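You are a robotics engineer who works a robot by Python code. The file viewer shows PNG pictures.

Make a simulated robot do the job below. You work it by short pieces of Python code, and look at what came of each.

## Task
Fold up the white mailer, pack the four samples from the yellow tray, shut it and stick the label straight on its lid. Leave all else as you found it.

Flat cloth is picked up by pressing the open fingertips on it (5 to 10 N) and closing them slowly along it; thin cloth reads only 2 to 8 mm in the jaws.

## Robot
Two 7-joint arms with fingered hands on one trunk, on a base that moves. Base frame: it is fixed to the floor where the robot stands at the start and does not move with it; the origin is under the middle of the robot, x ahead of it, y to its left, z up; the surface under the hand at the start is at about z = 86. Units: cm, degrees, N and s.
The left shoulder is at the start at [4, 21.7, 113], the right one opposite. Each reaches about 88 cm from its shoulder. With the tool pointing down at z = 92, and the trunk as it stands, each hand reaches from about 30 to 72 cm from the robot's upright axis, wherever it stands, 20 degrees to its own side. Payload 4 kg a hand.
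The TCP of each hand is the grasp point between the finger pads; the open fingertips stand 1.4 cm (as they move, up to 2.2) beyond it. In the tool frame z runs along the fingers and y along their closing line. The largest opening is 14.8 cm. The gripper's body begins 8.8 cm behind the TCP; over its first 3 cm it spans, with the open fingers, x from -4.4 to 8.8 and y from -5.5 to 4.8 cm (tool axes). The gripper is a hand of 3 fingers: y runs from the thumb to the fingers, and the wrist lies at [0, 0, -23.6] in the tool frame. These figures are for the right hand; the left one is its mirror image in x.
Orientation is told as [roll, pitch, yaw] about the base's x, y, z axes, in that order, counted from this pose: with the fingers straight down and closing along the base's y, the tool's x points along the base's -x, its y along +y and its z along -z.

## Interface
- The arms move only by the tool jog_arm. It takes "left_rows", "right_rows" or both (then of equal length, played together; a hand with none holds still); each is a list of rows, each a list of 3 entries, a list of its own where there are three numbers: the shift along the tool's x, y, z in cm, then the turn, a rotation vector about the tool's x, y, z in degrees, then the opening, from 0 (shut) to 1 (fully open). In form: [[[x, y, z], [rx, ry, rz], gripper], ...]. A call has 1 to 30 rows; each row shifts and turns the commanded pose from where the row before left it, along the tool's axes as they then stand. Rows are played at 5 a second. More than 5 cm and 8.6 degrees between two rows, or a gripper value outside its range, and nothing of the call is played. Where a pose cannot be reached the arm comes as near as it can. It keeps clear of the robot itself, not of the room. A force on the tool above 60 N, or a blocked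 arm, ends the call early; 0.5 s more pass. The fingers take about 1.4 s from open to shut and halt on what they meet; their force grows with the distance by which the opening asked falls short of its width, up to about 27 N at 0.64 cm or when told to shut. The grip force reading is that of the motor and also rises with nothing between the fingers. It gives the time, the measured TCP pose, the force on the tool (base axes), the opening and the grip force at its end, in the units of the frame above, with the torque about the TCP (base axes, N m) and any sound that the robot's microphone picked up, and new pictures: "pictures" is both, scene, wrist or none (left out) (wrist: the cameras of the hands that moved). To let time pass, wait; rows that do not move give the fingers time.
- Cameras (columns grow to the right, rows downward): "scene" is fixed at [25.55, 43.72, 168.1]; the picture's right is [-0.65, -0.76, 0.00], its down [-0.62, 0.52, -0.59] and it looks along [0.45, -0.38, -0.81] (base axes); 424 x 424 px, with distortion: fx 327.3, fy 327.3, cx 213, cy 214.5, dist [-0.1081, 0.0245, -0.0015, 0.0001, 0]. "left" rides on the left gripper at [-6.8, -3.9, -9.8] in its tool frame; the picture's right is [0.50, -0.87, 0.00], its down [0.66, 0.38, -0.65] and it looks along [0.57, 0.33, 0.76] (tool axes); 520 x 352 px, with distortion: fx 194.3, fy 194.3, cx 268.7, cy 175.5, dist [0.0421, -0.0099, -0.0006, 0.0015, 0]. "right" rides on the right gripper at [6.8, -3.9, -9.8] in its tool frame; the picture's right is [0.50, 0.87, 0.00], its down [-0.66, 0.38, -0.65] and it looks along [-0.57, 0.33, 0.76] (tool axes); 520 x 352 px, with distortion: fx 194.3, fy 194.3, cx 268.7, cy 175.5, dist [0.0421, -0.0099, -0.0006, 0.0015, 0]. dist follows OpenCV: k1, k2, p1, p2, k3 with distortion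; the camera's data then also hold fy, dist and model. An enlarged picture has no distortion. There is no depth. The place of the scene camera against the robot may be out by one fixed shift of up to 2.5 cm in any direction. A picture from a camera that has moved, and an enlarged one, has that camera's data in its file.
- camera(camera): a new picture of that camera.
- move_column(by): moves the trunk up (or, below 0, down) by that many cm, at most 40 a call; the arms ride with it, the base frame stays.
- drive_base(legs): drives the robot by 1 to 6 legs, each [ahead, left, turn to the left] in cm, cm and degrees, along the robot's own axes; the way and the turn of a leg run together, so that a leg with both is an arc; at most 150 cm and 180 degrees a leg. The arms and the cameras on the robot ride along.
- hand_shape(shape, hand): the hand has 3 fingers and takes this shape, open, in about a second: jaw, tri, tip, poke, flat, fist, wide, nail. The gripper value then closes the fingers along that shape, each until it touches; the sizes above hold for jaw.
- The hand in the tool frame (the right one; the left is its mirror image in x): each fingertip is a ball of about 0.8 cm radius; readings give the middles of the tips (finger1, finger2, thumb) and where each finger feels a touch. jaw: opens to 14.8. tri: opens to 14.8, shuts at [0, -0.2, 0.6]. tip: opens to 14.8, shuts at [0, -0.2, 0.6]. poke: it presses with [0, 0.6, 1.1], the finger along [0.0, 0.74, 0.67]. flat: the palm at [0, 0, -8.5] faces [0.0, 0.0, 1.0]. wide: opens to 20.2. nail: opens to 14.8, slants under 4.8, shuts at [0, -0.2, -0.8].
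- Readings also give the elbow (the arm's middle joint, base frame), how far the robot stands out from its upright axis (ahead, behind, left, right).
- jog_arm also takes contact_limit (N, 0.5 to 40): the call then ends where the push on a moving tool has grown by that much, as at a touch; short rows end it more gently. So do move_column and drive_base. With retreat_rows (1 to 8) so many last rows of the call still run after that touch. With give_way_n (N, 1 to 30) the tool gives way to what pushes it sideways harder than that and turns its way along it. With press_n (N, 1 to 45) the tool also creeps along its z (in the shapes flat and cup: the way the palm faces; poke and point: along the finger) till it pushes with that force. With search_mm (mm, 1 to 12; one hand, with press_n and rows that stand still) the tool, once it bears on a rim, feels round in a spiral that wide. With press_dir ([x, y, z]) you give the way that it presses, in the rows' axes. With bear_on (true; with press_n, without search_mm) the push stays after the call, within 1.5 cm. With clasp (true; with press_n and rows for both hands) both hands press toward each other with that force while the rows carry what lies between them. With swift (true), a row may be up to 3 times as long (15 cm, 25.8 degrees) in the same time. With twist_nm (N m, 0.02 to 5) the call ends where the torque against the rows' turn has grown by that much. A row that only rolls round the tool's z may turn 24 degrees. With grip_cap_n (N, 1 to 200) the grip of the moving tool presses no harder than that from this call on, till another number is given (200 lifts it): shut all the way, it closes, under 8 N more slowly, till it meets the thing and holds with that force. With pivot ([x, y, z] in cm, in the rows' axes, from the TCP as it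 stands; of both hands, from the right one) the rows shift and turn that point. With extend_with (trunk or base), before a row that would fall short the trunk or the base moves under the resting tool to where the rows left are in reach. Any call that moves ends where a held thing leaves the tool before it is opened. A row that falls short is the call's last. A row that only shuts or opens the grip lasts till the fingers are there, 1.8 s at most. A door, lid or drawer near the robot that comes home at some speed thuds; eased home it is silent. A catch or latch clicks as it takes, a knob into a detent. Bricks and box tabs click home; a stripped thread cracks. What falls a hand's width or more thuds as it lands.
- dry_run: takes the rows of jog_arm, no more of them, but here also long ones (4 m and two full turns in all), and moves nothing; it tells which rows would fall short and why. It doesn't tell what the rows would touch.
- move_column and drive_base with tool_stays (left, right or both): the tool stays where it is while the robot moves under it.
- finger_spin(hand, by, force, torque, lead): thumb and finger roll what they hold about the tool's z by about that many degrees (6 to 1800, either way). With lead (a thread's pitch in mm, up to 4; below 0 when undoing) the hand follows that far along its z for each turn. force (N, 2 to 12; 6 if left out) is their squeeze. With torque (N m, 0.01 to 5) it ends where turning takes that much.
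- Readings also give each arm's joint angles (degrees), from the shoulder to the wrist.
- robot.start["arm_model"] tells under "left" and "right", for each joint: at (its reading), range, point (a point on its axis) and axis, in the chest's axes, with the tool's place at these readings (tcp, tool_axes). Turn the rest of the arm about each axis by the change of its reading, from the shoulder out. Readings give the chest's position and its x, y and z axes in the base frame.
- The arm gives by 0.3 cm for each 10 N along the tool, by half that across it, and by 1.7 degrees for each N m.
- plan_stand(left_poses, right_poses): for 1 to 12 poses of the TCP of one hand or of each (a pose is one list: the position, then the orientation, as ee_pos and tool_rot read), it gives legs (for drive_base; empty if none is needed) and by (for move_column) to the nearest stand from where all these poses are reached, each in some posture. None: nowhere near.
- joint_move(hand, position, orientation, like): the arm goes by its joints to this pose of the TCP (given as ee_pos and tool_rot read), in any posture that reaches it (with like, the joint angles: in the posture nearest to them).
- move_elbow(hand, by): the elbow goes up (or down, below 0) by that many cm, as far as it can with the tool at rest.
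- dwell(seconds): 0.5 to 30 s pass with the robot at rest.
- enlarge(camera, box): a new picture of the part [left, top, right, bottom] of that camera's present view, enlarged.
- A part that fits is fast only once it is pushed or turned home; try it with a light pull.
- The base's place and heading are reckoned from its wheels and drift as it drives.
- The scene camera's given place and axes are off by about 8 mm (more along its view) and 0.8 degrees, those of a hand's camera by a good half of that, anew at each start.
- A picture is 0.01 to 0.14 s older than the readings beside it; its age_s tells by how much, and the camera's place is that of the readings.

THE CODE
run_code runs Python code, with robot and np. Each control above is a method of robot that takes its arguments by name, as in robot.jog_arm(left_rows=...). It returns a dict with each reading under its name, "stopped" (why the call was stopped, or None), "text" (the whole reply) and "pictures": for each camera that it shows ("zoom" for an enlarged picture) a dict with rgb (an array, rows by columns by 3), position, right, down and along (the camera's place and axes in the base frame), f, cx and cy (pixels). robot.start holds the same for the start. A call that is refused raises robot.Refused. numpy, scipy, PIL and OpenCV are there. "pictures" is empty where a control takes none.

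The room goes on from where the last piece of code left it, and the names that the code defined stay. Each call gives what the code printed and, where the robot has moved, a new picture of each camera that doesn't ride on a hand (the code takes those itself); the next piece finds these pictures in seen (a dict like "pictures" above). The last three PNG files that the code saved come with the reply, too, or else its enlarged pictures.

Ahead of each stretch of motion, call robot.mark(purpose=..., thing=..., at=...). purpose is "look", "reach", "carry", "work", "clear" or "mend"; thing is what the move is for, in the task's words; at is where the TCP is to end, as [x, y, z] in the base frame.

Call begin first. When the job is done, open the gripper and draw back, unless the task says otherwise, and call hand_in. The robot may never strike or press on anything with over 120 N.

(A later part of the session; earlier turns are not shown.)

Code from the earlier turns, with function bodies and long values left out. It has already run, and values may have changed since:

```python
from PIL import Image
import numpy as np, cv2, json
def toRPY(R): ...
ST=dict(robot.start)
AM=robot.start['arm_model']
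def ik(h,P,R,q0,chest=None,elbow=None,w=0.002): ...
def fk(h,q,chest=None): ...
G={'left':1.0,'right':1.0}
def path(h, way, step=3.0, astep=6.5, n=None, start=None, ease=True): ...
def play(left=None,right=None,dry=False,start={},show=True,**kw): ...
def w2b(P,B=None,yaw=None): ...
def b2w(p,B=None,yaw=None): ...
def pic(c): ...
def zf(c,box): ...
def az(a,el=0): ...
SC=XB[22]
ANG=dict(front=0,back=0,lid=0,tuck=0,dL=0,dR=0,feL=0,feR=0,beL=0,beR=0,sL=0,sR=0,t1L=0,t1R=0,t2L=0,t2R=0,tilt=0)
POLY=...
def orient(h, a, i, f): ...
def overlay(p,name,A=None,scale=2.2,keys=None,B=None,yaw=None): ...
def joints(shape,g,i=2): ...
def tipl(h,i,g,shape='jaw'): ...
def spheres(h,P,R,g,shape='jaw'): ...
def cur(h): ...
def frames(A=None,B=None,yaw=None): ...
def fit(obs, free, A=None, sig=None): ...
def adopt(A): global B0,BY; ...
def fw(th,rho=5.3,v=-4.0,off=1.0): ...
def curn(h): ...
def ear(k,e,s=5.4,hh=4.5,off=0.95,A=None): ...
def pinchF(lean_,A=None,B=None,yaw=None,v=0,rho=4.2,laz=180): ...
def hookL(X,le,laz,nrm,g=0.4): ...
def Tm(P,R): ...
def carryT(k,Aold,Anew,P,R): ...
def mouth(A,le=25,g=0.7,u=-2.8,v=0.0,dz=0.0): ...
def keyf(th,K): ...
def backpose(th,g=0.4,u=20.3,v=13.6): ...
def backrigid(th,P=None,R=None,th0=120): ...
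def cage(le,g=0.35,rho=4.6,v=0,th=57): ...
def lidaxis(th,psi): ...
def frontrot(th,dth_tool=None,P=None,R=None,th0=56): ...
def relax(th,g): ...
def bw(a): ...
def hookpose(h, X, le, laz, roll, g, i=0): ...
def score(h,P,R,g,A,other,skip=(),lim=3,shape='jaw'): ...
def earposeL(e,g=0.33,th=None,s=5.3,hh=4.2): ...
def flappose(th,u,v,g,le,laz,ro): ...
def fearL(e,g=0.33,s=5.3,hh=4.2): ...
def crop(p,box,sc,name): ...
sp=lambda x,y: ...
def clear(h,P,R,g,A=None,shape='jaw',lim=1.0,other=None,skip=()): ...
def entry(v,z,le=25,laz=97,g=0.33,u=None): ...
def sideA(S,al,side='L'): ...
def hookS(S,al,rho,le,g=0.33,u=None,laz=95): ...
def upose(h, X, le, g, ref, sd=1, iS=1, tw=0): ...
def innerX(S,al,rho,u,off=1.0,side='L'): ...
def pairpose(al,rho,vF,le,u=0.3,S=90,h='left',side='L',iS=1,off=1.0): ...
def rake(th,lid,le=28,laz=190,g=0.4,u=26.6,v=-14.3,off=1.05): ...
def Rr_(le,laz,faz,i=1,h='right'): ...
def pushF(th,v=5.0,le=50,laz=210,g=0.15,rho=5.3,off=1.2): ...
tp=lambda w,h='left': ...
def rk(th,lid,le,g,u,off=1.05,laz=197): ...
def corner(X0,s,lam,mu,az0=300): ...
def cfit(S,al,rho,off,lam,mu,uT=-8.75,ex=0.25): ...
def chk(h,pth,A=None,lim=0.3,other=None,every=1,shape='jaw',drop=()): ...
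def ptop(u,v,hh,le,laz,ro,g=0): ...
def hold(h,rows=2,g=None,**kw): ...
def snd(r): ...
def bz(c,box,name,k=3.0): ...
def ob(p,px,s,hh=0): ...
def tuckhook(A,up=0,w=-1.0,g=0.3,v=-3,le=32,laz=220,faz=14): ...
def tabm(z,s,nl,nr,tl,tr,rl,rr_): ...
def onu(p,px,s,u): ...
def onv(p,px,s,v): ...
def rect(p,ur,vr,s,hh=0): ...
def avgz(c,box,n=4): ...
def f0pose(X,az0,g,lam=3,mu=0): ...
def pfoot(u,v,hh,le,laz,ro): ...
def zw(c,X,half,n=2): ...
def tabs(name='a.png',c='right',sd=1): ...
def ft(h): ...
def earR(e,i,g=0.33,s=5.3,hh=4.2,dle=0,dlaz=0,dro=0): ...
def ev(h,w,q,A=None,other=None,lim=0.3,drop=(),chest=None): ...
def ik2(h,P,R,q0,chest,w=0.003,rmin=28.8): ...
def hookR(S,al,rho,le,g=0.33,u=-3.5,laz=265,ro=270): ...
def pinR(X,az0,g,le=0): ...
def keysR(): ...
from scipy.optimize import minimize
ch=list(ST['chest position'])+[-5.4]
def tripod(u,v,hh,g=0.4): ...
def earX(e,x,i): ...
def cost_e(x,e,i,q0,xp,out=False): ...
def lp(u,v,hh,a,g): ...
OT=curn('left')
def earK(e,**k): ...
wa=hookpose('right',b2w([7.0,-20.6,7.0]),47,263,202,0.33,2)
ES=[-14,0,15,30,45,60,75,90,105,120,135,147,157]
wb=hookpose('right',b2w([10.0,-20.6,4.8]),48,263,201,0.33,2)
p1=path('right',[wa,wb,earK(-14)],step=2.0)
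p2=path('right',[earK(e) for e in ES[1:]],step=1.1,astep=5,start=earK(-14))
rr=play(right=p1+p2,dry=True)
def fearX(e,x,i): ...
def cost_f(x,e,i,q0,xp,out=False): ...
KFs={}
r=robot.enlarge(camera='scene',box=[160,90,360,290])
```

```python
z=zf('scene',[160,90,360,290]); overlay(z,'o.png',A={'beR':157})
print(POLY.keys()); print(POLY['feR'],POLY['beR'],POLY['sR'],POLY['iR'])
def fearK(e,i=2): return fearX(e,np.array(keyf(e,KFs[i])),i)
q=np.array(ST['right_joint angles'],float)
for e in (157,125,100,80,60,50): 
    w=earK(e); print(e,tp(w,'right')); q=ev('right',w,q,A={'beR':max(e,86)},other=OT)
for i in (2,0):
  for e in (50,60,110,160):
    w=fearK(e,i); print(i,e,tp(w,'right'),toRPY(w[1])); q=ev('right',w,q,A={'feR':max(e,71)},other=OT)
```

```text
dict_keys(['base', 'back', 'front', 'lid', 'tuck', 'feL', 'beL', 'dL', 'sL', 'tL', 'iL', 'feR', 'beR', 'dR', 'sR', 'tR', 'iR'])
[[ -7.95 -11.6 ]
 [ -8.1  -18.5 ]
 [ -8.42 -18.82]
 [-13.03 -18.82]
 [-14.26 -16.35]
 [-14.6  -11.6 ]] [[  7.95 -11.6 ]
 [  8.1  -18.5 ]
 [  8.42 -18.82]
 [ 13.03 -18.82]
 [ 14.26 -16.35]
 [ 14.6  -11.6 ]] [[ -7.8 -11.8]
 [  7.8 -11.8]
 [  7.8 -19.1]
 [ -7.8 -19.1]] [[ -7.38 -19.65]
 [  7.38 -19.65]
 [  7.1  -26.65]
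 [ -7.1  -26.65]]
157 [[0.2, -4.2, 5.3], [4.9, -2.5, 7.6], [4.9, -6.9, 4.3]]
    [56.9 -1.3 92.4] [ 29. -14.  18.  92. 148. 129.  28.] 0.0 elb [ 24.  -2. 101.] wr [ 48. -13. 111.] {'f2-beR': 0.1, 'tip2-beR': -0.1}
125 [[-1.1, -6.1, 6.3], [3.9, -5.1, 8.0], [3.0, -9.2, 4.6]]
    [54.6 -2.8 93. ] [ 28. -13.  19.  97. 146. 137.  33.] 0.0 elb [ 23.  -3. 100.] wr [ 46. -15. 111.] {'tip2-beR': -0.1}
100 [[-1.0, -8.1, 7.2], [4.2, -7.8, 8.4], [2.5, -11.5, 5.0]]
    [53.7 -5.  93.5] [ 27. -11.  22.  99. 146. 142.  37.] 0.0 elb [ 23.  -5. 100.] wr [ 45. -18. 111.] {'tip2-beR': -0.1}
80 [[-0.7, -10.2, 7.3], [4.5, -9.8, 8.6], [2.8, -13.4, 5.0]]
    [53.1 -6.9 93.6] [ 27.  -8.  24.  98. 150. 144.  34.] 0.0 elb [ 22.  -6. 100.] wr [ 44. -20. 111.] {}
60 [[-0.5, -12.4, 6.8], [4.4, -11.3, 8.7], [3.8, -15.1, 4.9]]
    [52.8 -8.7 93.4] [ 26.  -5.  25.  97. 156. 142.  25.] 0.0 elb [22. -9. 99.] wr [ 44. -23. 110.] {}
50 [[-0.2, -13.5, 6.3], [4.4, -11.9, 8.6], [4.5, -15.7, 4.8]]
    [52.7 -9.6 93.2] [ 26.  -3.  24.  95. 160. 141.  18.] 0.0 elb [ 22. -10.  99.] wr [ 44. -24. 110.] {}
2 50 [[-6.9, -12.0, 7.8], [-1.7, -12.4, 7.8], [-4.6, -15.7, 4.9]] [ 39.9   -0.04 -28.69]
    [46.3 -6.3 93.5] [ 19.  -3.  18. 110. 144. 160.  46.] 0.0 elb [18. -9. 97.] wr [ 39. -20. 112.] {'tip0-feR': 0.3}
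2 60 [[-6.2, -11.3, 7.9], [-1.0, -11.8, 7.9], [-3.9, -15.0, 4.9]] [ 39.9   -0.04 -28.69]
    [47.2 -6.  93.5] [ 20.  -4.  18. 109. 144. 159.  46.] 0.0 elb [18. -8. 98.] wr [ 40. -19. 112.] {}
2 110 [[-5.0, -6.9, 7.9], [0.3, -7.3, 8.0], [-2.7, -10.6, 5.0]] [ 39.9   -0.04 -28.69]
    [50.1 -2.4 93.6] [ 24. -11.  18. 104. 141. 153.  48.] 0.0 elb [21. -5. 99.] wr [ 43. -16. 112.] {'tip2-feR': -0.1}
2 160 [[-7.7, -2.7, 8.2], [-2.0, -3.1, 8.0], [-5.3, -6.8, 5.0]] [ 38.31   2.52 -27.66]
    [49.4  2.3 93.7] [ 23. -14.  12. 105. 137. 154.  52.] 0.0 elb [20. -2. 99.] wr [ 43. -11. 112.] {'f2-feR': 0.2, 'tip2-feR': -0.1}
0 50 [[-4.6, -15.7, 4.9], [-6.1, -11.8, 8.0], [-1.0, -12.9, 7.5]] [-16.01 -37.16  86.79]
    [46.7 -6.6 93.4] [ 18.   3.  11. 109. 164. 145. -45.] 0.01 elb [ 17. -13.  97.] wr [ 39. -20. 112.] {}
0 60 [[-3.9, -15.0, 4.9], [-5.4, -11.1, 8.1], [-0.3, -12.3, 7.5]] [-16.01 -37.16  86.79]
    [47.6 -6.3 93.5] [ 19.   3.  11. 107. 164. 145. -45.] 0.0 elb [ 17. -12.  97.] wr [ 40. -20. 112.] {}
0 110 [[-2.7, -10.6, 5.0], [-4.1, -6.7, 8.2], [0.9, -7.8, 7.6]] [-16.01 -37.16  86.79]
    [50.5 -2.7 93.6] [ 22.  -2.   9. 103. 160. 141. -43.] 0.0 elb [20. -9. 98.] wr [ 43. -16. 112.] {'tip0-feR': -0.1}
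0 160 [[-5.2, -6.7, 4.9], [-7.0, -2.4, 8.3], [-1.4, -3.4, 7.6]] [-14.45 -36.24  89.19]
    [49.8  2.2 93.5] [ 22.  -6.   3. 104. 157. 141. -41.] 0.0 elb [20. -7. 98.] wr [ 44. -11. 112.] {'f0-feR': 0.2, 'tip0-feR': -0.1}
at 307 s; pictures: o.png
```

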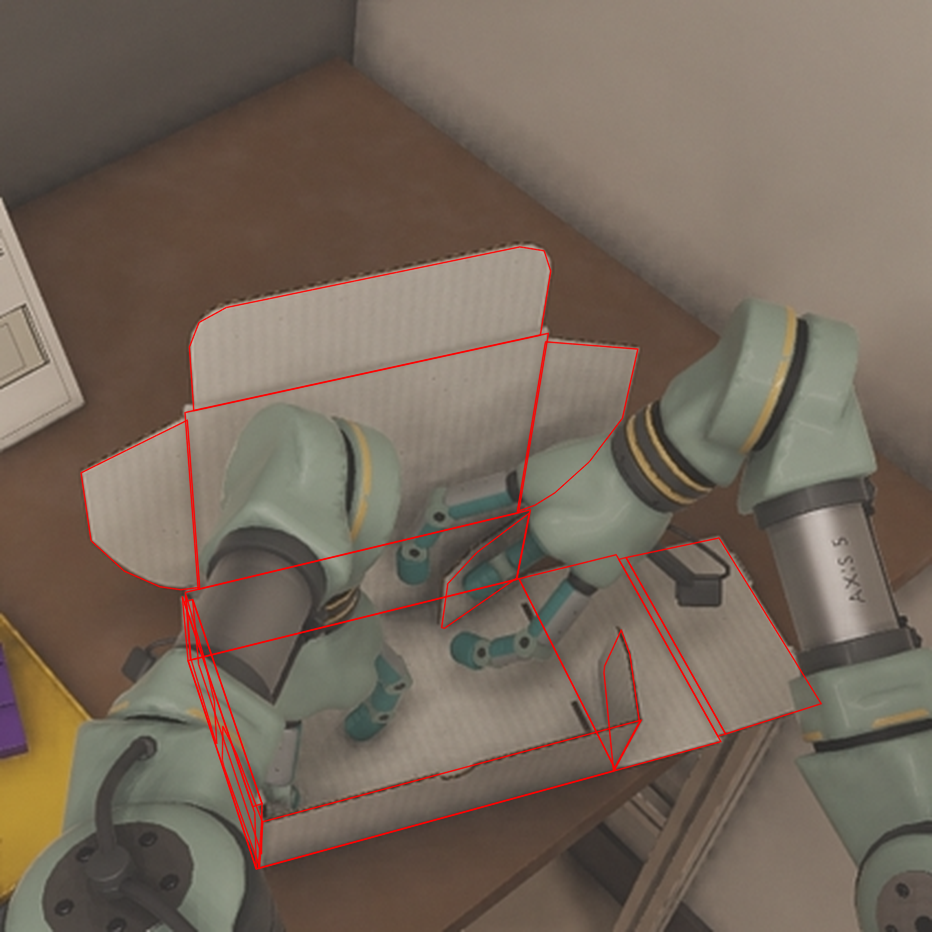

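```python
way=[earK(e) for e in (140,120,100,80,70)]+[fearK(56)]
p1=path('right',way,step=2.5); chk('right',p1,A={'beR':86},other=OT,drop=('beR',))
p2=path('right',[fearK(e) for e in (75,95,115,135,150,160)],step=1.5,start=fearK(56))
print(len(p1),len(p2))
play(right=p1+p2,dry=True)
from scipy.optimize import minimize
def elbd(q): 
    e=fk('right',q)[2][3]; return np.hypot(e[0]-1.36,e[1]-13.22)
q=np.array(ST['right_joint angles'],float); print(elbd(q),ST['right_elbow'])
for laz in (265,275,285):
  for le in (40,48):
    for e in (60,110,160):
        x=np.array(keyf(e,KFs[2])); x[0]=le; x[1]=laz
        w=fearX(e,x,2); qq,er=ik('right',w[0],w[1],q,w=0.004); print(laz,le,e,qq.round(0),round(er,2),round(elbd(qq),1),clear('right',*w,A={'feR':max(e,71)},lim=0.5,other=OT))
```

```text
11 9
every row is in reach
right fingertips at the last pose, as now bent (base frame): [[47.7, 5.0, 94.4], [52.5, 2.6, 94.2], [48.3, 0.6, 91.4]]
27.257462108311998 [23.53, -2.65, 101.07]
265 40 60 [ 20.  -4.  17. 109. 145. 158.  47.] 0.0 27.6 {}
265 40 110 [ 24. -11.  18. 104. 140. 153.  47.] 0.0 26.1 {'tip2-feR': -0.1}
265 40 160 [ 22. -18.  17. 107. 135. 152.  51.] 0.0 22.6 {'f2-feR': 0.2, 'tip2-feR': -0.1}
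265 48 60 [ 19.  -6.  25. 107. 152. 156.  43.] 0.0 26.4 {}
265 48 110 [ 23. -12.  25. 104. 147. 151.  44.] 0.0 25.3 {'tip2-feR': -0.1}
265 48 160 [ 21. -19.  24. 107. 142. 150.  48.] 0.0 21.8 {'f2-feR': 0.2, 'tip2-feR': -0.1}
275 40 60 [ 22.   2.  13. 103. 152. 160.  43.] 0.0 30.7 {'tip0-feR': 0.3}
275 40 110 [ 25.  -5.  13.  99. 147. 156.  43.] 0.0 29.3 {'tip2-feR': -0.1}
275 40 160 [ 24. -11.  11. 102. 141. 156.  48.] 0.0 25.9 {'f2-feR': 0.3, 'tip2-feR': -0.1}
275 48 60 [ 21.  -0.  20. 101. 157. 159.  39.] 0.0 29.9 {}
275 48 110 [ 25.  -6.  20.  97. 153. 155.  40.] 0.0 28.6 {'tip2-feR': -0.1}
275 48 160 [ 23. -12.  18. 101. 148. 155.  45.] 0.0 25.2 {'f2-feR': 0.3, 'tip2-feR': -0.1}
285 40 60 [ 24.   6.   8.  98. 157. 162.  37.] 0.0 33.7 {'tip0-feR': 0.4}
285 40 110 [ 28.   0.   7.  93. 153. 159.  38.] 0.0 32.3 {'tip2-feR': -0.1}
285 40 160 [ 26.  -6.   6.  97. 147. 159.  44.] 0.0 29.1 {'f2-feR': 0.5, 'tip2-feR': -0.1}
285 48 60 [ 24.   5.  14.  95. 162. 161.  34.] 0.0 33.2 {}
285 48 110 [ 27.  -1.  14.  90. 158. 158.  35.] 0.0 31.9 {'tip2-feR': -0.1}
285 48 160 [ 26.  -7.  12.  95. 153. 158.  40.] 0.0 28.6 {'f2-feR': 0.5, 'tip2-feR': -0.1}
at 307 s; pictures: scene
```

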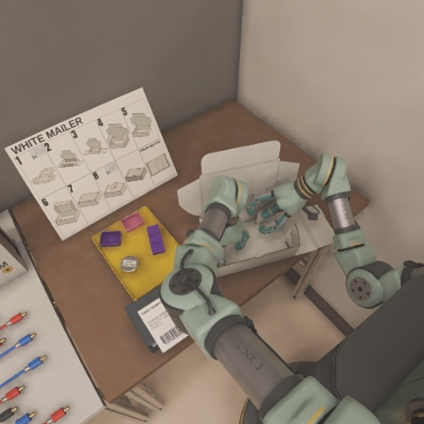

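```python
print(AM['right']['range'])
KF2=np.array([[56,43,270,268,0.3,4.7,5.4],[110,43,277,268,0.3,4.7,5.4],[160,42,287,272,0.33,4.85,5.4]])
def fearK(e): return fearX(e,np.array(keyf(e,KF2)),2)
way=[earK(e) for e in (140,120,100,80,72)]+[fearK(56)]
p1=path('right',way,step=2.5); chk('right',p1,A={'beR':86},other=OT,drop=('beR',))
p2=path('right',[fearK(e) for e in (75,95,115,135,150,160)],step=1.3,start=fearK(56))
q=np.array(ST['right_joint angles'],float)
for w in p1[::2]+p2[::2]+p2[-1:]:
    q,er=ik('right',w[0],w[1],q,w=0.004); print(q.round(0),round(er,2),round(elbd(q),1),{k:v for k,v in clear('right',*w,lim=0.4,other=OT).items() if 'eR' not in k})
r=play(right=p1+p2,dry=True)
```

```text
[[-66.0, 170.0], [-23.0, 147.0], [-147.0, 147.0], [2.0, 144.0], [-164.0, 164.0], [-164.0, 164.0], [-172.0, 172.0]]
[ 29. -14.  18.  94. 147. 131.  29.] 0.0 27.1 {}
[ 27. -13.  20.  98. 146. 137.  33.] 0.0 27.0 {}
[ 27.  -9.  24.  98. 148. 143.  35.] 0.0 28.4 {}
[ 26.  -5.  23.  98. 151. 148.  33.] 0.0 29.6 {}
[ 22.  -3.  20. 103. 150. 156.  38.] 0.0 29.1 {}
[ 21.  -2.  18. 105. 150. 160.  40.] 0.0 28.8 {}
[ 23.  -3.  17. 102. 150. 159.  39.] 0.0 29.4 {}
[ 25.  -4.  15.  98. 149. 157.  39.] 0.0 29.6 {}
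[ 26.  -5.  12.  96. 149. 158.  38.] 0.0 29.6 {}
[ 27.  -5.   9.  95. 149. 159.  39.] 0.0 29.5 {}
[ 26.  -5.   7.  95. 149. 160.  39.] 0.0 29.4 {}
[ 26.  -5.   7.  95. 149. 160.  39.] 0.0 29.4 {}
every row is in reach
right fingertips at the last pose, as now bent (base frame): [[46.1, 4.3, 94.4], [51.5, 3.6, 94.4], [48.2, 0.6, 91.3]]
at 307 s; pictures: scene
```

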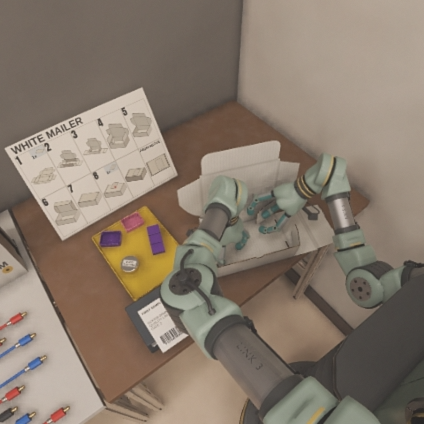

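```python
robot.mark(purpose='reach',thing='right front ear of the white mailer',at=p1[-1][0].round(1).tolist())
r=play(right=p1)
if not r['stopped']:
    z=zf('scene',[160,90,360,290]); overlay(z,'o1.png')
    robot.mark(purpose='work',thing='right front ear of the white mailer',at=p2[-1][0].round(1).tolist())
    r=play(right=p2,start={'right':p1[-1][:2]})
    z=zf('scene',[160,90,360,290]); overlay(z,'o.png',A={'feR':160})
print(ft('right'))
```

```text
t 310.0 stopped: None
  right [46.31, -6.1, 93.47] [42.9, -1.2, -22.5] F [-0.6, -0.5, 0.3] gap 4.53 grip 0.0 q [19.1, -1.9, 17.9, 108.0, 149.4, 160.5, 40.5] elbow [17.59, -10.0, 97.44]
  > left_still pressing with: 20
  > left_touch: [[-3.31, 1.84, 1.54], [3.46, 1.84, 1.46], [-0.04, -4.14, 1.5]]
  > right joints allow a turn about the tool's z of: [130.0, -220.0]
  > stops so far: 3
t 312.7 stopped: None
  right [48.51, 2.37, 93.79] [42.0, 1.2, -8.3] F [-0.9, -0.1, -0.5] gap 5.01 grip 0.0 q [25.9, -5.2, 6.6, 96.8, 147.6, 161.3, 37.9] elbow [21.69, -7.36, 99.9]
  > left_still pressing with: 20
  > left_touch: [[-3.26, 1.8, 1.45], [3.42, 1.82, 1.57], -]
  > right_touch: [-, -, [0.63, -2.98, 0.92]]
  > right joints allow a turn about the tool's z of: [130.0, -220.0]
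  > stops so far: 3
[[-9.01 -4.1   8.29]
 [-3.51 -2.59  8.15]
 [-5.37 -6.89  4.98]]
at 313 s; pictures: scene, o1.png, o.png
```

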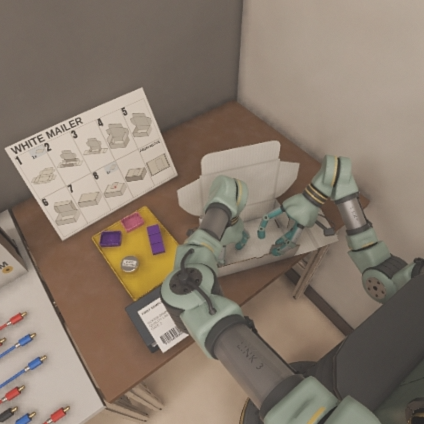

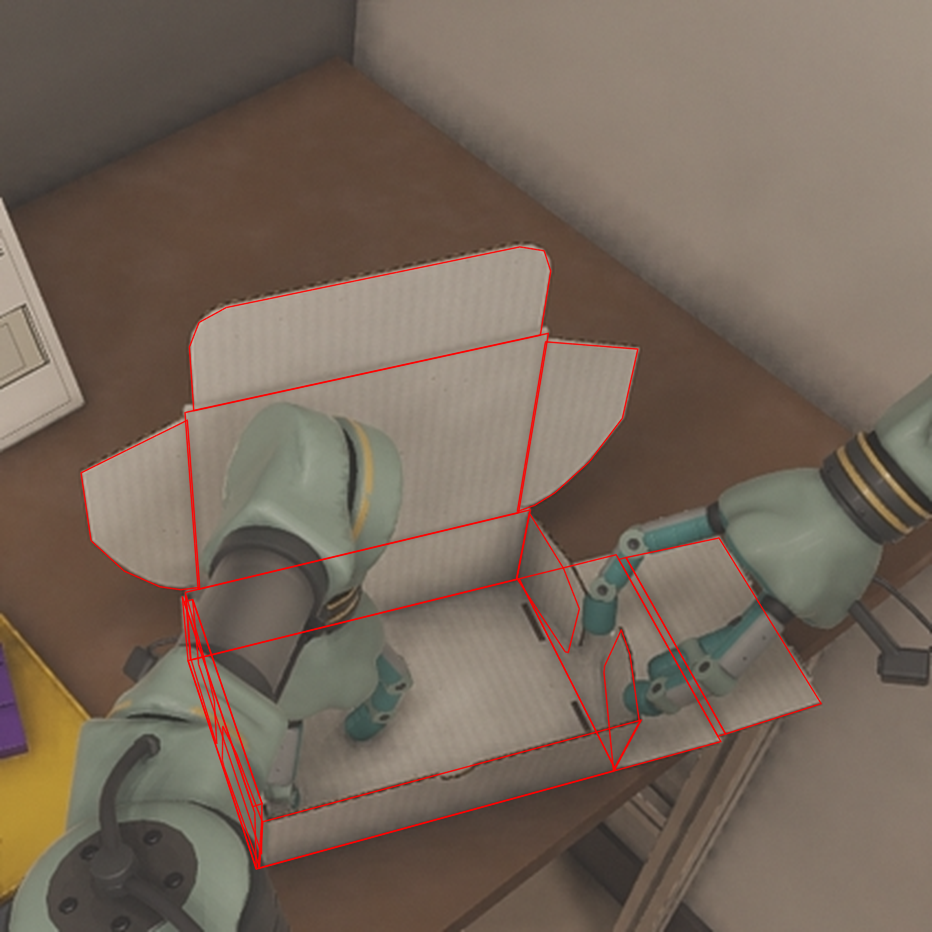

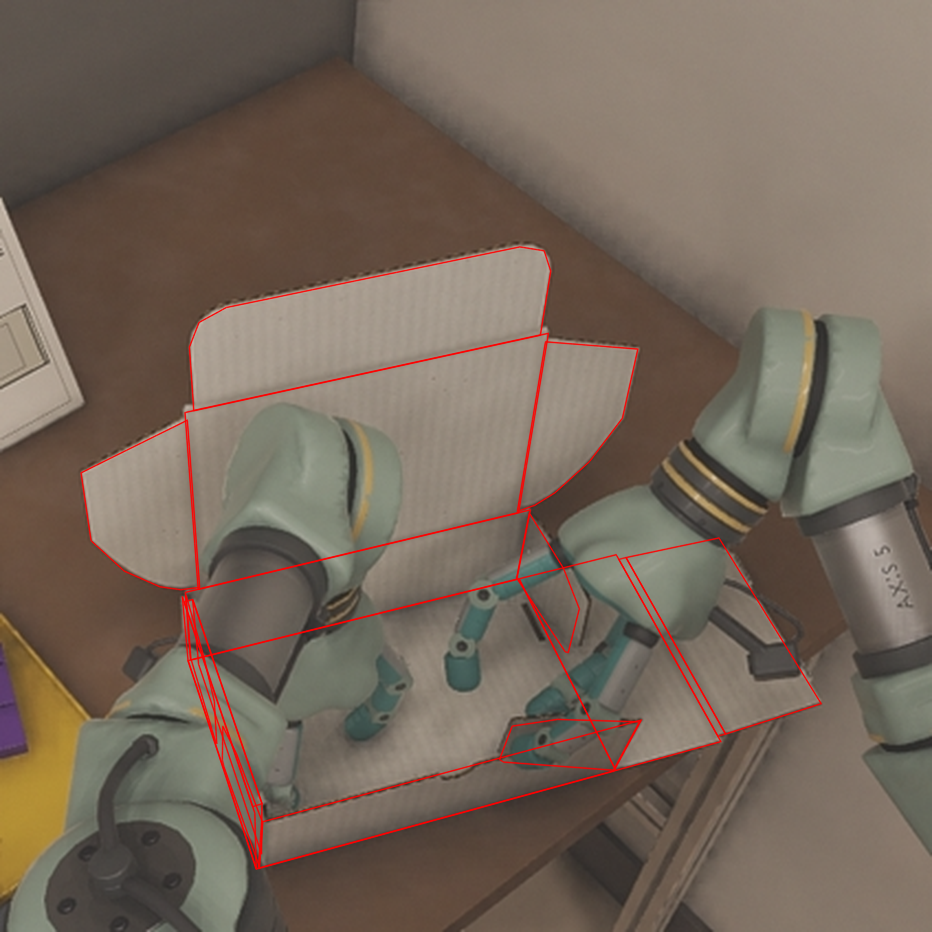

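```python
ANG['beR']=80; ANG['feR']=82
from scipy.optimize import brentq
def f0R(S,al,rho,le,u,g,az0=90,off=1.0): return pinR(w2b(innerX(S,al,rho,u,off,'R')),az0,g,le)
def gsup(S,al,rho,le,u,gap=0.0):
    A=sideA(S,al,'R');F=frames(A)
    def d(g):
        w=f0R(S,al,rho,le,u,g); X,rad,nm=spheres('right',*w); m=np.array([n[-1]!='0' and n[0] in 'ft' for n in nm])
        L=(X[m]-F['sR'][:3,3])@F['sR'][:3,:3]/SC**2
        # signed distance outside the outer wall, for spheres not above its top
        top=np.maximum(-L[:,1]-19.2,0); out=-L[:,2]-0.24
        dd=np.where(top>0,np.hypot(top,out)*np.sign(out+top*0),out)
        i=np.argmin(np.where(top<0.9,dd,9)); tips=np.array([n.startswith('tip') for n,k in zip(nm,m) if k])
        return (out[tips].min())*SC-0.8-gap
    return brentq(d,-0.1,1.0)
for al,rho,le,u in ((105,4.8,16,-3),(120,4.8,12,-3.2),(135,4.8,8,-3.5),(150,5,3,-4),(165,5.2,0,-4.6),(175,5.5,0,-4.9)):
    g=gsup(89,al,rho,le,u); w=f0R(89,al,rho,le,u,g); print(al,round(g,2),tp(w,'right'),clear('right',*w,A={**sideA(89,al,'R'),'beR':90,'feR':90},lim=0.3,other=OT))
q=np.array(ST['right_joint angles'],float)
for S,al,rho,le,g,u in ((0,0,6,25,.36,-6),(0,0,6,30,.36,-6),(20,0,6,30,.35,-5.3),(45,0,6,35,.33,-4.5),(70,0,6,42,.33,-4),(89,0,5.8,45,.33,-3.5),(89,25,5.3,46,.3,-3.5),(89,50,4.5,44,.22,-3.5),(89,75,3.8,40,.13,-3.5)):
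    w=hookR(S,al,rho,le,g,u); print(S,al,tp(w,'right')); q=ev('right',w,q,A=sideA(S,al,'R'),other=OT); print('      elbd',round(elbd(q),1))
for al,rho,le,u in ((105,4.8,16,-3),(135,4.8,8,-3.5),(175,5.5,0,-4.9)):
    g=gsup(89,al,rho,le,u); w=f0R(89,al,rho,le,u,g); q=ev('right',w,q,A=sideA(89,al,'R'),other=OT); print('      elbd',round(elbd(q),1))
```

```text
105 0.48 [[-3.0, -6.5, 7.4], [0.8, -12.8, 5.6], [-6.7, -12.8, 5.6]] {'tip2-feR': 0.2, 'tip1-beR': 0.2, 'tip1-sR': -0.0, 'tip2-sR': -0.0, 'tip0-iR': -0.1}
120 0.45 [[-3.2, -6.7, 6.1], [0.4, -12.8, 4.8], [-6.8, -12.8, 4.8]] {'tip2-feR': 0.2, 'tip1-sR': -0.0, 'tip2-sR': -0.0, 'tip0-iR': -0.1}
135 0.4 [[-3.5, -7.2, 4.9], [-0.2, -12.8, 4.1], [-6.7, -12.8, 4.1]] {'tip2-feR': 0.2, 'tip1-sR': -0.0, 'tip2-sR': -0.1, 'tip0-iR': -0.1}
150 0.33 [[-4.0, -7.9, 3.6], [-1.1, -12.8, 3.4], [-6.8, -12.8, 3.4]] {'tip1-feR': 0.2, 'tip2-feR': 0.2, 'tip1-sR': -0.1, 'tip2-sR': -0.0, 'tip0-iR': -0.1}
165 0.24 [[-4.6, -8.9, 2.6], [-2.3, -12.8, 2.6], [-6.8, -12.8, 2.6]] {'tip1-feR': 0.2, 'tip2-feR': 0.2, 'tip1-sR': -0.0, 'tip2-sR': -0.0, 'tip0-iR': -0.1}
175 0.17 [[-4.8, -9.7, 1.9], [-3.1, -12.7, 1.9], [-6.6, -12.7, 1.9]] {'tip1-feR': 0.2, 'tip2-feR': 0.2, 'tip1-sR': -0.1, 'tip2-sR': -0.1, 'tip0-iR': -0.1}
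0 0 [[-8.5, -20.4, 1.2], [-2.5, -21.0, 1.2], [-5.9, -25.4, -1.0]]
    [ 41.6 -13.8  87.2] [ 13.   4.  16. 109. 140. 158.  42.] 0.0 elb [ 14. -13.  96.] wr [ 37. -23. 109.] {'f2-iR': -0.6, 'tip2-iR': -0.1}
      elbd 29.3
0 0 [[-8.5, -20.6, 1.6], [-2.6, -21.2, 1.6], [-5.9, -25.4, -1.0]]
    [ 41.5 -14.   87.4] [ 13.   3.  21. 109. 144. 157.  40.] 0.0 elb [ 13. -13.  96.] wr [ 36. -24. 108.] {'f2-iR': -0.5, 'tip2-iR': -0.1}
      elbd 28.7
20 0 [[-7.8, -20.3, 6.3], [-1.9, -20.8, 6.3], [-5.2, -24.9, 3.7]]
    [ 42.3 -13.9  92.1] [ 15.  11.  13. 113. 148. 164.  47.] 0.0 elb [ 14. -17.  97.] wr [ 37. -24. 113.] {'f2-iR': -0.1, 'tip2-iR': -0.1}
      elbd 33.3
45 0 [[-6.9, -17.9, 11.8], [-1.3, -18.4, 11.8], [-4.5, -22.1, 9.0]]
    [ 44.  -11.9  97.5] [ 20.  14.  10. 115. 157. 164.  58.] 0.0 elb [ 17. -19.  99.] wr [ 38. -24. 117.] {'tip2-iR': -0.1}
      elbd 36.1
70 0 [[-6.4, -13.5, 15.8], [-0.8, -13.9, 15.8], [-4.0, -17.3, 12.5]]
    [ 46.2  -8.  101.3] [ 24.   9.  10. 116. 159. 164.  62.] 0.0 elb [ 20. -17.  99.] wr [ 39. -22. 119.] {'tip2-iR': -0.1}
      elbd 35.1
89 0 [[-6.0, -9.2, 16.9], [-0.4, -9.7, 16.9], [-3.5, -12.9, 13.5]]
    [ 48.4  -4.3 102.4] [ 26.   3.  10. 114. 157. 162.  64.] 0.0 elb [ 21. -13.  99.] wr [ 40. -19. 119.] {'tip2-iR': -0.1}
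      elbd 33.1
89 25 [[-5.8, -7.1, 16.2], [-0.6, -7.6, 16.2], [-3.5, -10.5, 13.0]]
    [ 49.3  -2.2 101.7] [ 26.  -1.  10. 113. 156. 158.  64.] 0.0 elb [ 22. -11.  99.] wr [ 41. -17. 118.] {'tip2-iR': -0.1}
      elbd 31.2
89 50 [[-5.3, -6.1, 13.9], [-1.1, -6.5, 13.9], [-3.5, -8.9, 11.4]]
    [49.7 -1.1 99.7] [ 25.  -3.   9. 111. 154. 155.  64.] 0.0 elb [21. -9. 99.] wr [ 42. -15. 117.] {'tip2-iR': -0.1}
      elbd 29.7
89 75 [[-4.8, -6.0, 11.4], [-1.8, -6.3, 11.4], [-3.5, -8.1, 9.7]]
    [49.9 -0.7 97.4] [ 24.  -4.   7. 109. 151. 153.  64.] 0.0 elb [21. -8. 99.] wr [ 43. -14. 116.] {'f2-iR': 0.2, 'tip2-iR': -0.1}
      elbd 29.1
    [48.7 -4.3 92.9] [ 29.   7. -13. 102. 136. 164. 120.] 0.01 elb [ 23. -14. 101.] wr [ 46. -10. 116.] {'tip2-feR': 0.0, 'f1-beR': -0.0, 'tip1-beR': -0.6, 'tip1-sR': -0.0, 'tip2-sR': -0.0, 'tip0-iR': -0.1}
      elbd 35.1
    [48.2 -4.2 91.1] [ 31.   9. -22.  99. 134. 164. 124.] 0.0 elb [ 24. -15. 101.] wr [ 47.  -7. 114.] {'tip1-feR': -0.1, 'tip2-feR': 0.0, 'f1-beR': -0.1, 'tip1-beR': 0.3, 'tip1-sR': -0.0, 'tip2-sR': -0.1, 'tip0-iR': -0.1}
      elbd 36.2
    [46.7 -4.3 88.7] [ 32.  11. -31.  97. 133. 164. 130.] 0.0 elb [ 24. -16. 102.] wr [ 47.  -4. 112.] {'f1-feR': -0.2, 'tip1-feR': -0.5, 'tip2-feR': -0.0, 'tip1-sR': -0.1, 'tip2-sR': -0.1, 'tip0-iR': -0.1}
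      elbd 37.0
at 313 s; pictures: none, as the robot has not moved
```

```python
def hookB(X,le,g,laz=265,ro=270): return hookpose('right',b2w(X),le,laz,ro,g,2)
for le in (34,38,42):
  for hh in (-1.3,-1.6):
    w=hookB([-6,-25.5,hh],le,0.38); print(le,hh,tp(w,'right'),clear('right',*w,lim=0.8))
wayA=[fearK(e) for e in (135,110,85,70)]+[hookB([-4.5,-19,4.9],41,0.33,268),hookB([-5.8,-26,3.2],38,0.38),hookB([-6.1,-28.4,0.9],38,0.38),hookB([-6.1,-28.2,-1.3],38,0.38),hookB([-6.1,-27,-1.6],38,0.38),hookB([-6,-25.5,-1.5],38,0.38)]
pA=path('right',wayA,step=2.0); print(len(pA)); chk('right',pA,lim=0.5,other=OT,drop=('feR',))
q=np.array(ST['right_joint angles'],float)
for w in pA[::3]+pA[-1:]:
    q,er=ik('right',w[0],w[1],q,w=0.004); print(q.round(0),round(er,2),round(elbd(q),1),fk('right',q)[2][3].round(0),(w[0]-23.6*w[1][:,2]).round(0))
r=play(right=pA,dry=True)
KW=[(10,0,6,37,.37,-5.7),(25,0,6,36,.35,-5.2),(45,0,6,38,.33,-4.5),(70,0,6,42,.33,-4),(89,0,5.8,45,.33,-3.5)]
pB=path('right',[hookR(*k) for k in KW],step=1.8,start=wayA[-1]); print(len(pB))
for k in KW: print(k,clear('right',*hookR(*k),A=sideA(k[0],k[1],'R'),lim=0.5,other=OT))
r=play(right=pA[::2]+pB,dry=True)
```

```text
34 -1.3 [[-8.7, -20.8, 1.7], [-2.5, -21.3, 1.7], [-6.0, -25.5, -1.3]] {'f2-iR': -0.2, 'tip2-iR': 0.2}
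34 -1.6 [[-8.7, -20.8, 1.4], [-2.5, -21.3, 1.4], [-6.0, -25.5, -1.6]] {'tip1-iR': 0.6, 'f2-iR': 0.1, 'tip2-iR': 0.5}
38 -1.3 [[-8.7, -21.0, 2.0], [-2.5, -21.5, 2.0], [-6.0, -25.5, -1.3]] {'f2-iR': -0.1, 'tip2-iR': 0.2}
38 -1.6 [[-8.7, -21.0, 1.7], [-2.5, -21.5, 1.7], [-6.0, -25.5, -1.6]] {'f2-iR': 0.2, 'tip2-iR': 0.5}
42 -1.3 [[-8.8, -21.2, 2.3], [-2.5, -21.8, 2.3], [-6.0, -25.5, -1.3]] {'f2-iR': -0.0, 'tip2-iR': 0.2}
42 -1.6 [[-8.8, -21.2, 2.0], [-2.5, -21.8, 2.0], [-6.0, -25.5, -1.6]] {'f2-iR': 0.3, 'tip2-iR': 0.5}
19
18 {'f2-iR': 0.1, 'tip2-iR': 0.4}
[ 27.  -6.   9.  95. 148. 160.  38.] 0.0 29.4 [ 22.  -8. 100.] [ 47. -14. 111.]
[ 26.  -5.  14.  97. 148. 158.  37.] 0.0 29.5 [22. -8. 99.] [ 45. -17. 111.]
[ 21.  -2.  18. 104. 148. 161.  39.] 0.0 29.1 [ 19. -10.  98.] [ 41. -21. 111.]
[ 17.   4.  19. 110. 151. 164.  42.] 0.0 30.7 [ 16. -14.  97.] [ 37. -25. 112.]
[ 13.   8.  24. 111. 153. 164.  40.] 0.0 31.6 [ 13. -16.  96.] [ 34. -28. 110.]
[ 11.   5.  29. 106. 154. 157.  36.] 0.0 29.8 [ 12. -15.  96.] [ 33. -30. 106.]
[ 12.   2.  28. 106. 152. 155.  37.] 0.0 28.0 [ 13. -12.  96.] [ 34. -27. 106.]
[ 12.   2.  28. 106. 152. 155.  37.] 0.0 28.0 [ 13. -12.  96.] [ 34. -27. 106.]
every row is in reach
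right fingertips at the last pose, as now bent (base frame): [[39.7, -11.4, 87.9], [44.6, -14.1, 87.9], [40.3, -16.2, 84.9]]
16
(10, 0, 6, 37, 0.37, -5.7) {'f2-iR': -0.2, 'tip2-iR': -0.1}
(25, 0, 6, 36, 0.35, -5.2) {'f2-iR': 0.1, 'tip2-iR': -0.1}
(45, 0, 6, 38, 0.33, -4.5) {'f2-iR': 0.5, 'tip2-iR': -0.1}
(70, 0, 6, 42, 0.33, -4) {'tip2-iR': -0.1}
(89, 0, 5.8, 45, 0.33, -3.5) {'tip2-iR': -0.1}
every row is in reach
right fingertips at the last pose, as now bent (base frame): [[46.7, -1.5, 103.1], [51.6, -4.2, 103.1], [47.5, -5.9, 99.7]]
at 313 s; pictures: scene
```

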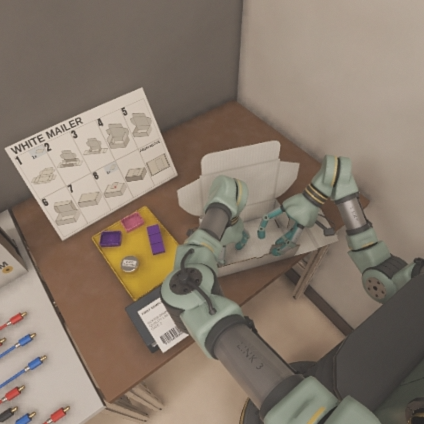

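```python
pA1=path('right',wayA[:7],step=2.2)
robot.mark(purpose='reach',thing='right side panel of the white mailer',at=wayA[-1][0].round(1).tolist())
r=play(right=pA1); print(ft('right'))
z=zf('scene',[190,110,390,310]); overlay(z,'o.png')
overlay(pic('right'),'r.png',scale=2)
```

```text
t 316.9 stopped: None
  right [40.23, -16.63, 89.76] [38.1, 0.3, -28.5] F [-0.1, 0.9, -0.3] gap 5.59 grip 0.1 q [11.2, 7.7, 27.2, 109.2, 153.3, 162.1, 36.2] elbow [11.92, -15.98, 96.31]
  > left_still pressing with: 20
  > left_touch: [[-3.4, 1.76, 1.45], [3.3, 1.69, 1.51], [-0.08, -4.11, 1.46]]
  > right joints allow a turn about the tool's z of: [130.0, -220.0]
  > stops so far: 3
[[ -8.78 -23.57   4.18]
 [ -2.59 -24.16   4.2 ]
 [ -6.12 -28.     0.92]]
at 317 s; pictures: scene, o.png, r.png
```

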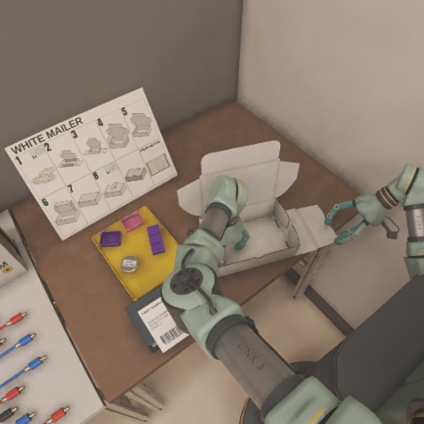

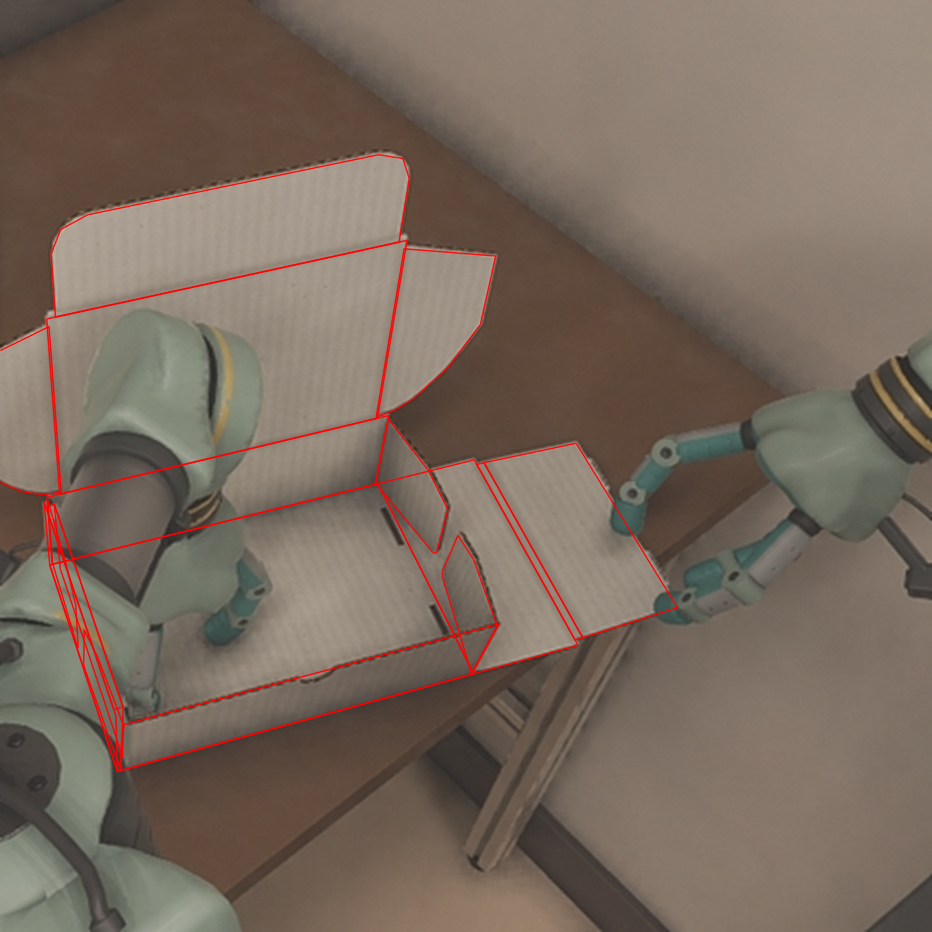

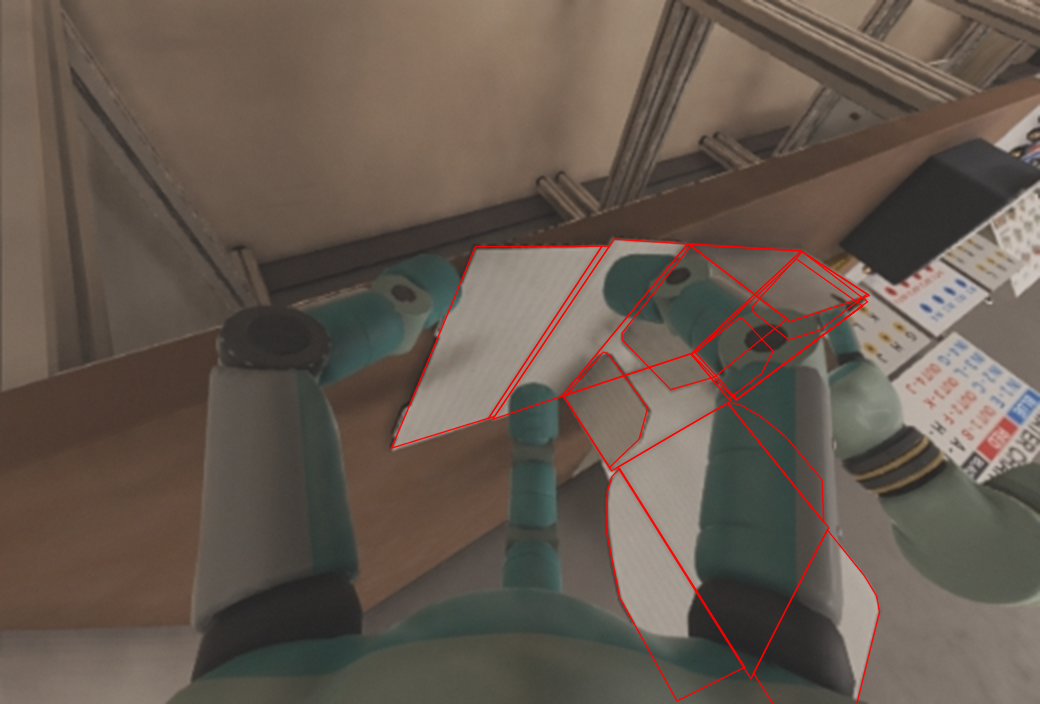

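```python
pA2=path('right',[hookB([-6.1,-28.3,-0.9],38,0.38)]+wayA[8:],step=1.2)
r=play(right=pA2,contact_limit=8); print(ft('right'))
if not r['stopped']:
    pB=path('right',[hookR(*k) for k in KW],step=1.8)
    robot.mark(purpose='work',thing='right side wall of the white mailer',at=pB[-1][0].round(1).tolist())
    r=play(right=pB); print(ft('right'))
z=zf('scene',[160,90,360,290]); overlay(z,'o.png',A={**sideA(89,0,'R'),'beR':90,'feR':90})
overlay(pic('left'),'l.png',scale=2,A={**sideA(89,0,'R'),'beR':90,'feR':90})
```

```text
t 319.4 stopped: None
  right [41.29, -14.4, 87.49] [37.7, -0.2, -28.5] F [-0.1, -0.5, 0.2] gap 5.63 grip 0.0 q [11.6, 2.2, 27.3, 107.1, 152.4, 154.9, 37.7] elbow [12.79, -12.48, 95.53]
  > left_still pressing with: 20
  > left_touch: [[-3.29, 1.78, 1.43], [3.24, 1.65, 1.47], [0.22, -4.07, 1.55]]
  > right joints allow a turn about the tool's z of: [140.0, -220.0]
  > stops so far: 3
[[ -8.71 -21.1    1.87]
 [ -2.52 -21.69   1.95]
 [ -6.02 -25.56  -1.34]]
t 323.2 stopped: None
  right [48.26, -4.59, 102.41] [45.0, 0.0, -28.8] F [-1.0, -0.3, 0.3] gap 4.78 grip 0.0 q [25.7, 3.3, 10.1, 115.7, 155.8, 163.4, 62.4] elbow [21.37, -12.9, 99.21]
  > left_still pressing with: 20
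  > left_touch: [[-3.3, 1.82, 1.53], [3.17, 1.69, 1.52], [-0.09, -4.04, 1.52]]
  > right_touch: [-, -, [0.15, -2.68, 1.16]]
  > right joints allow a turn about the tool's z of: [110.0, -240.0]
  > stops so far: 3
[[ -5.94  -9.56  16.88]
 [ -0.38 -10.06  16.89]
 [ -3.41 -13.11  13.51]]
at 323 s; pictures: scene, o.png, l.png
```

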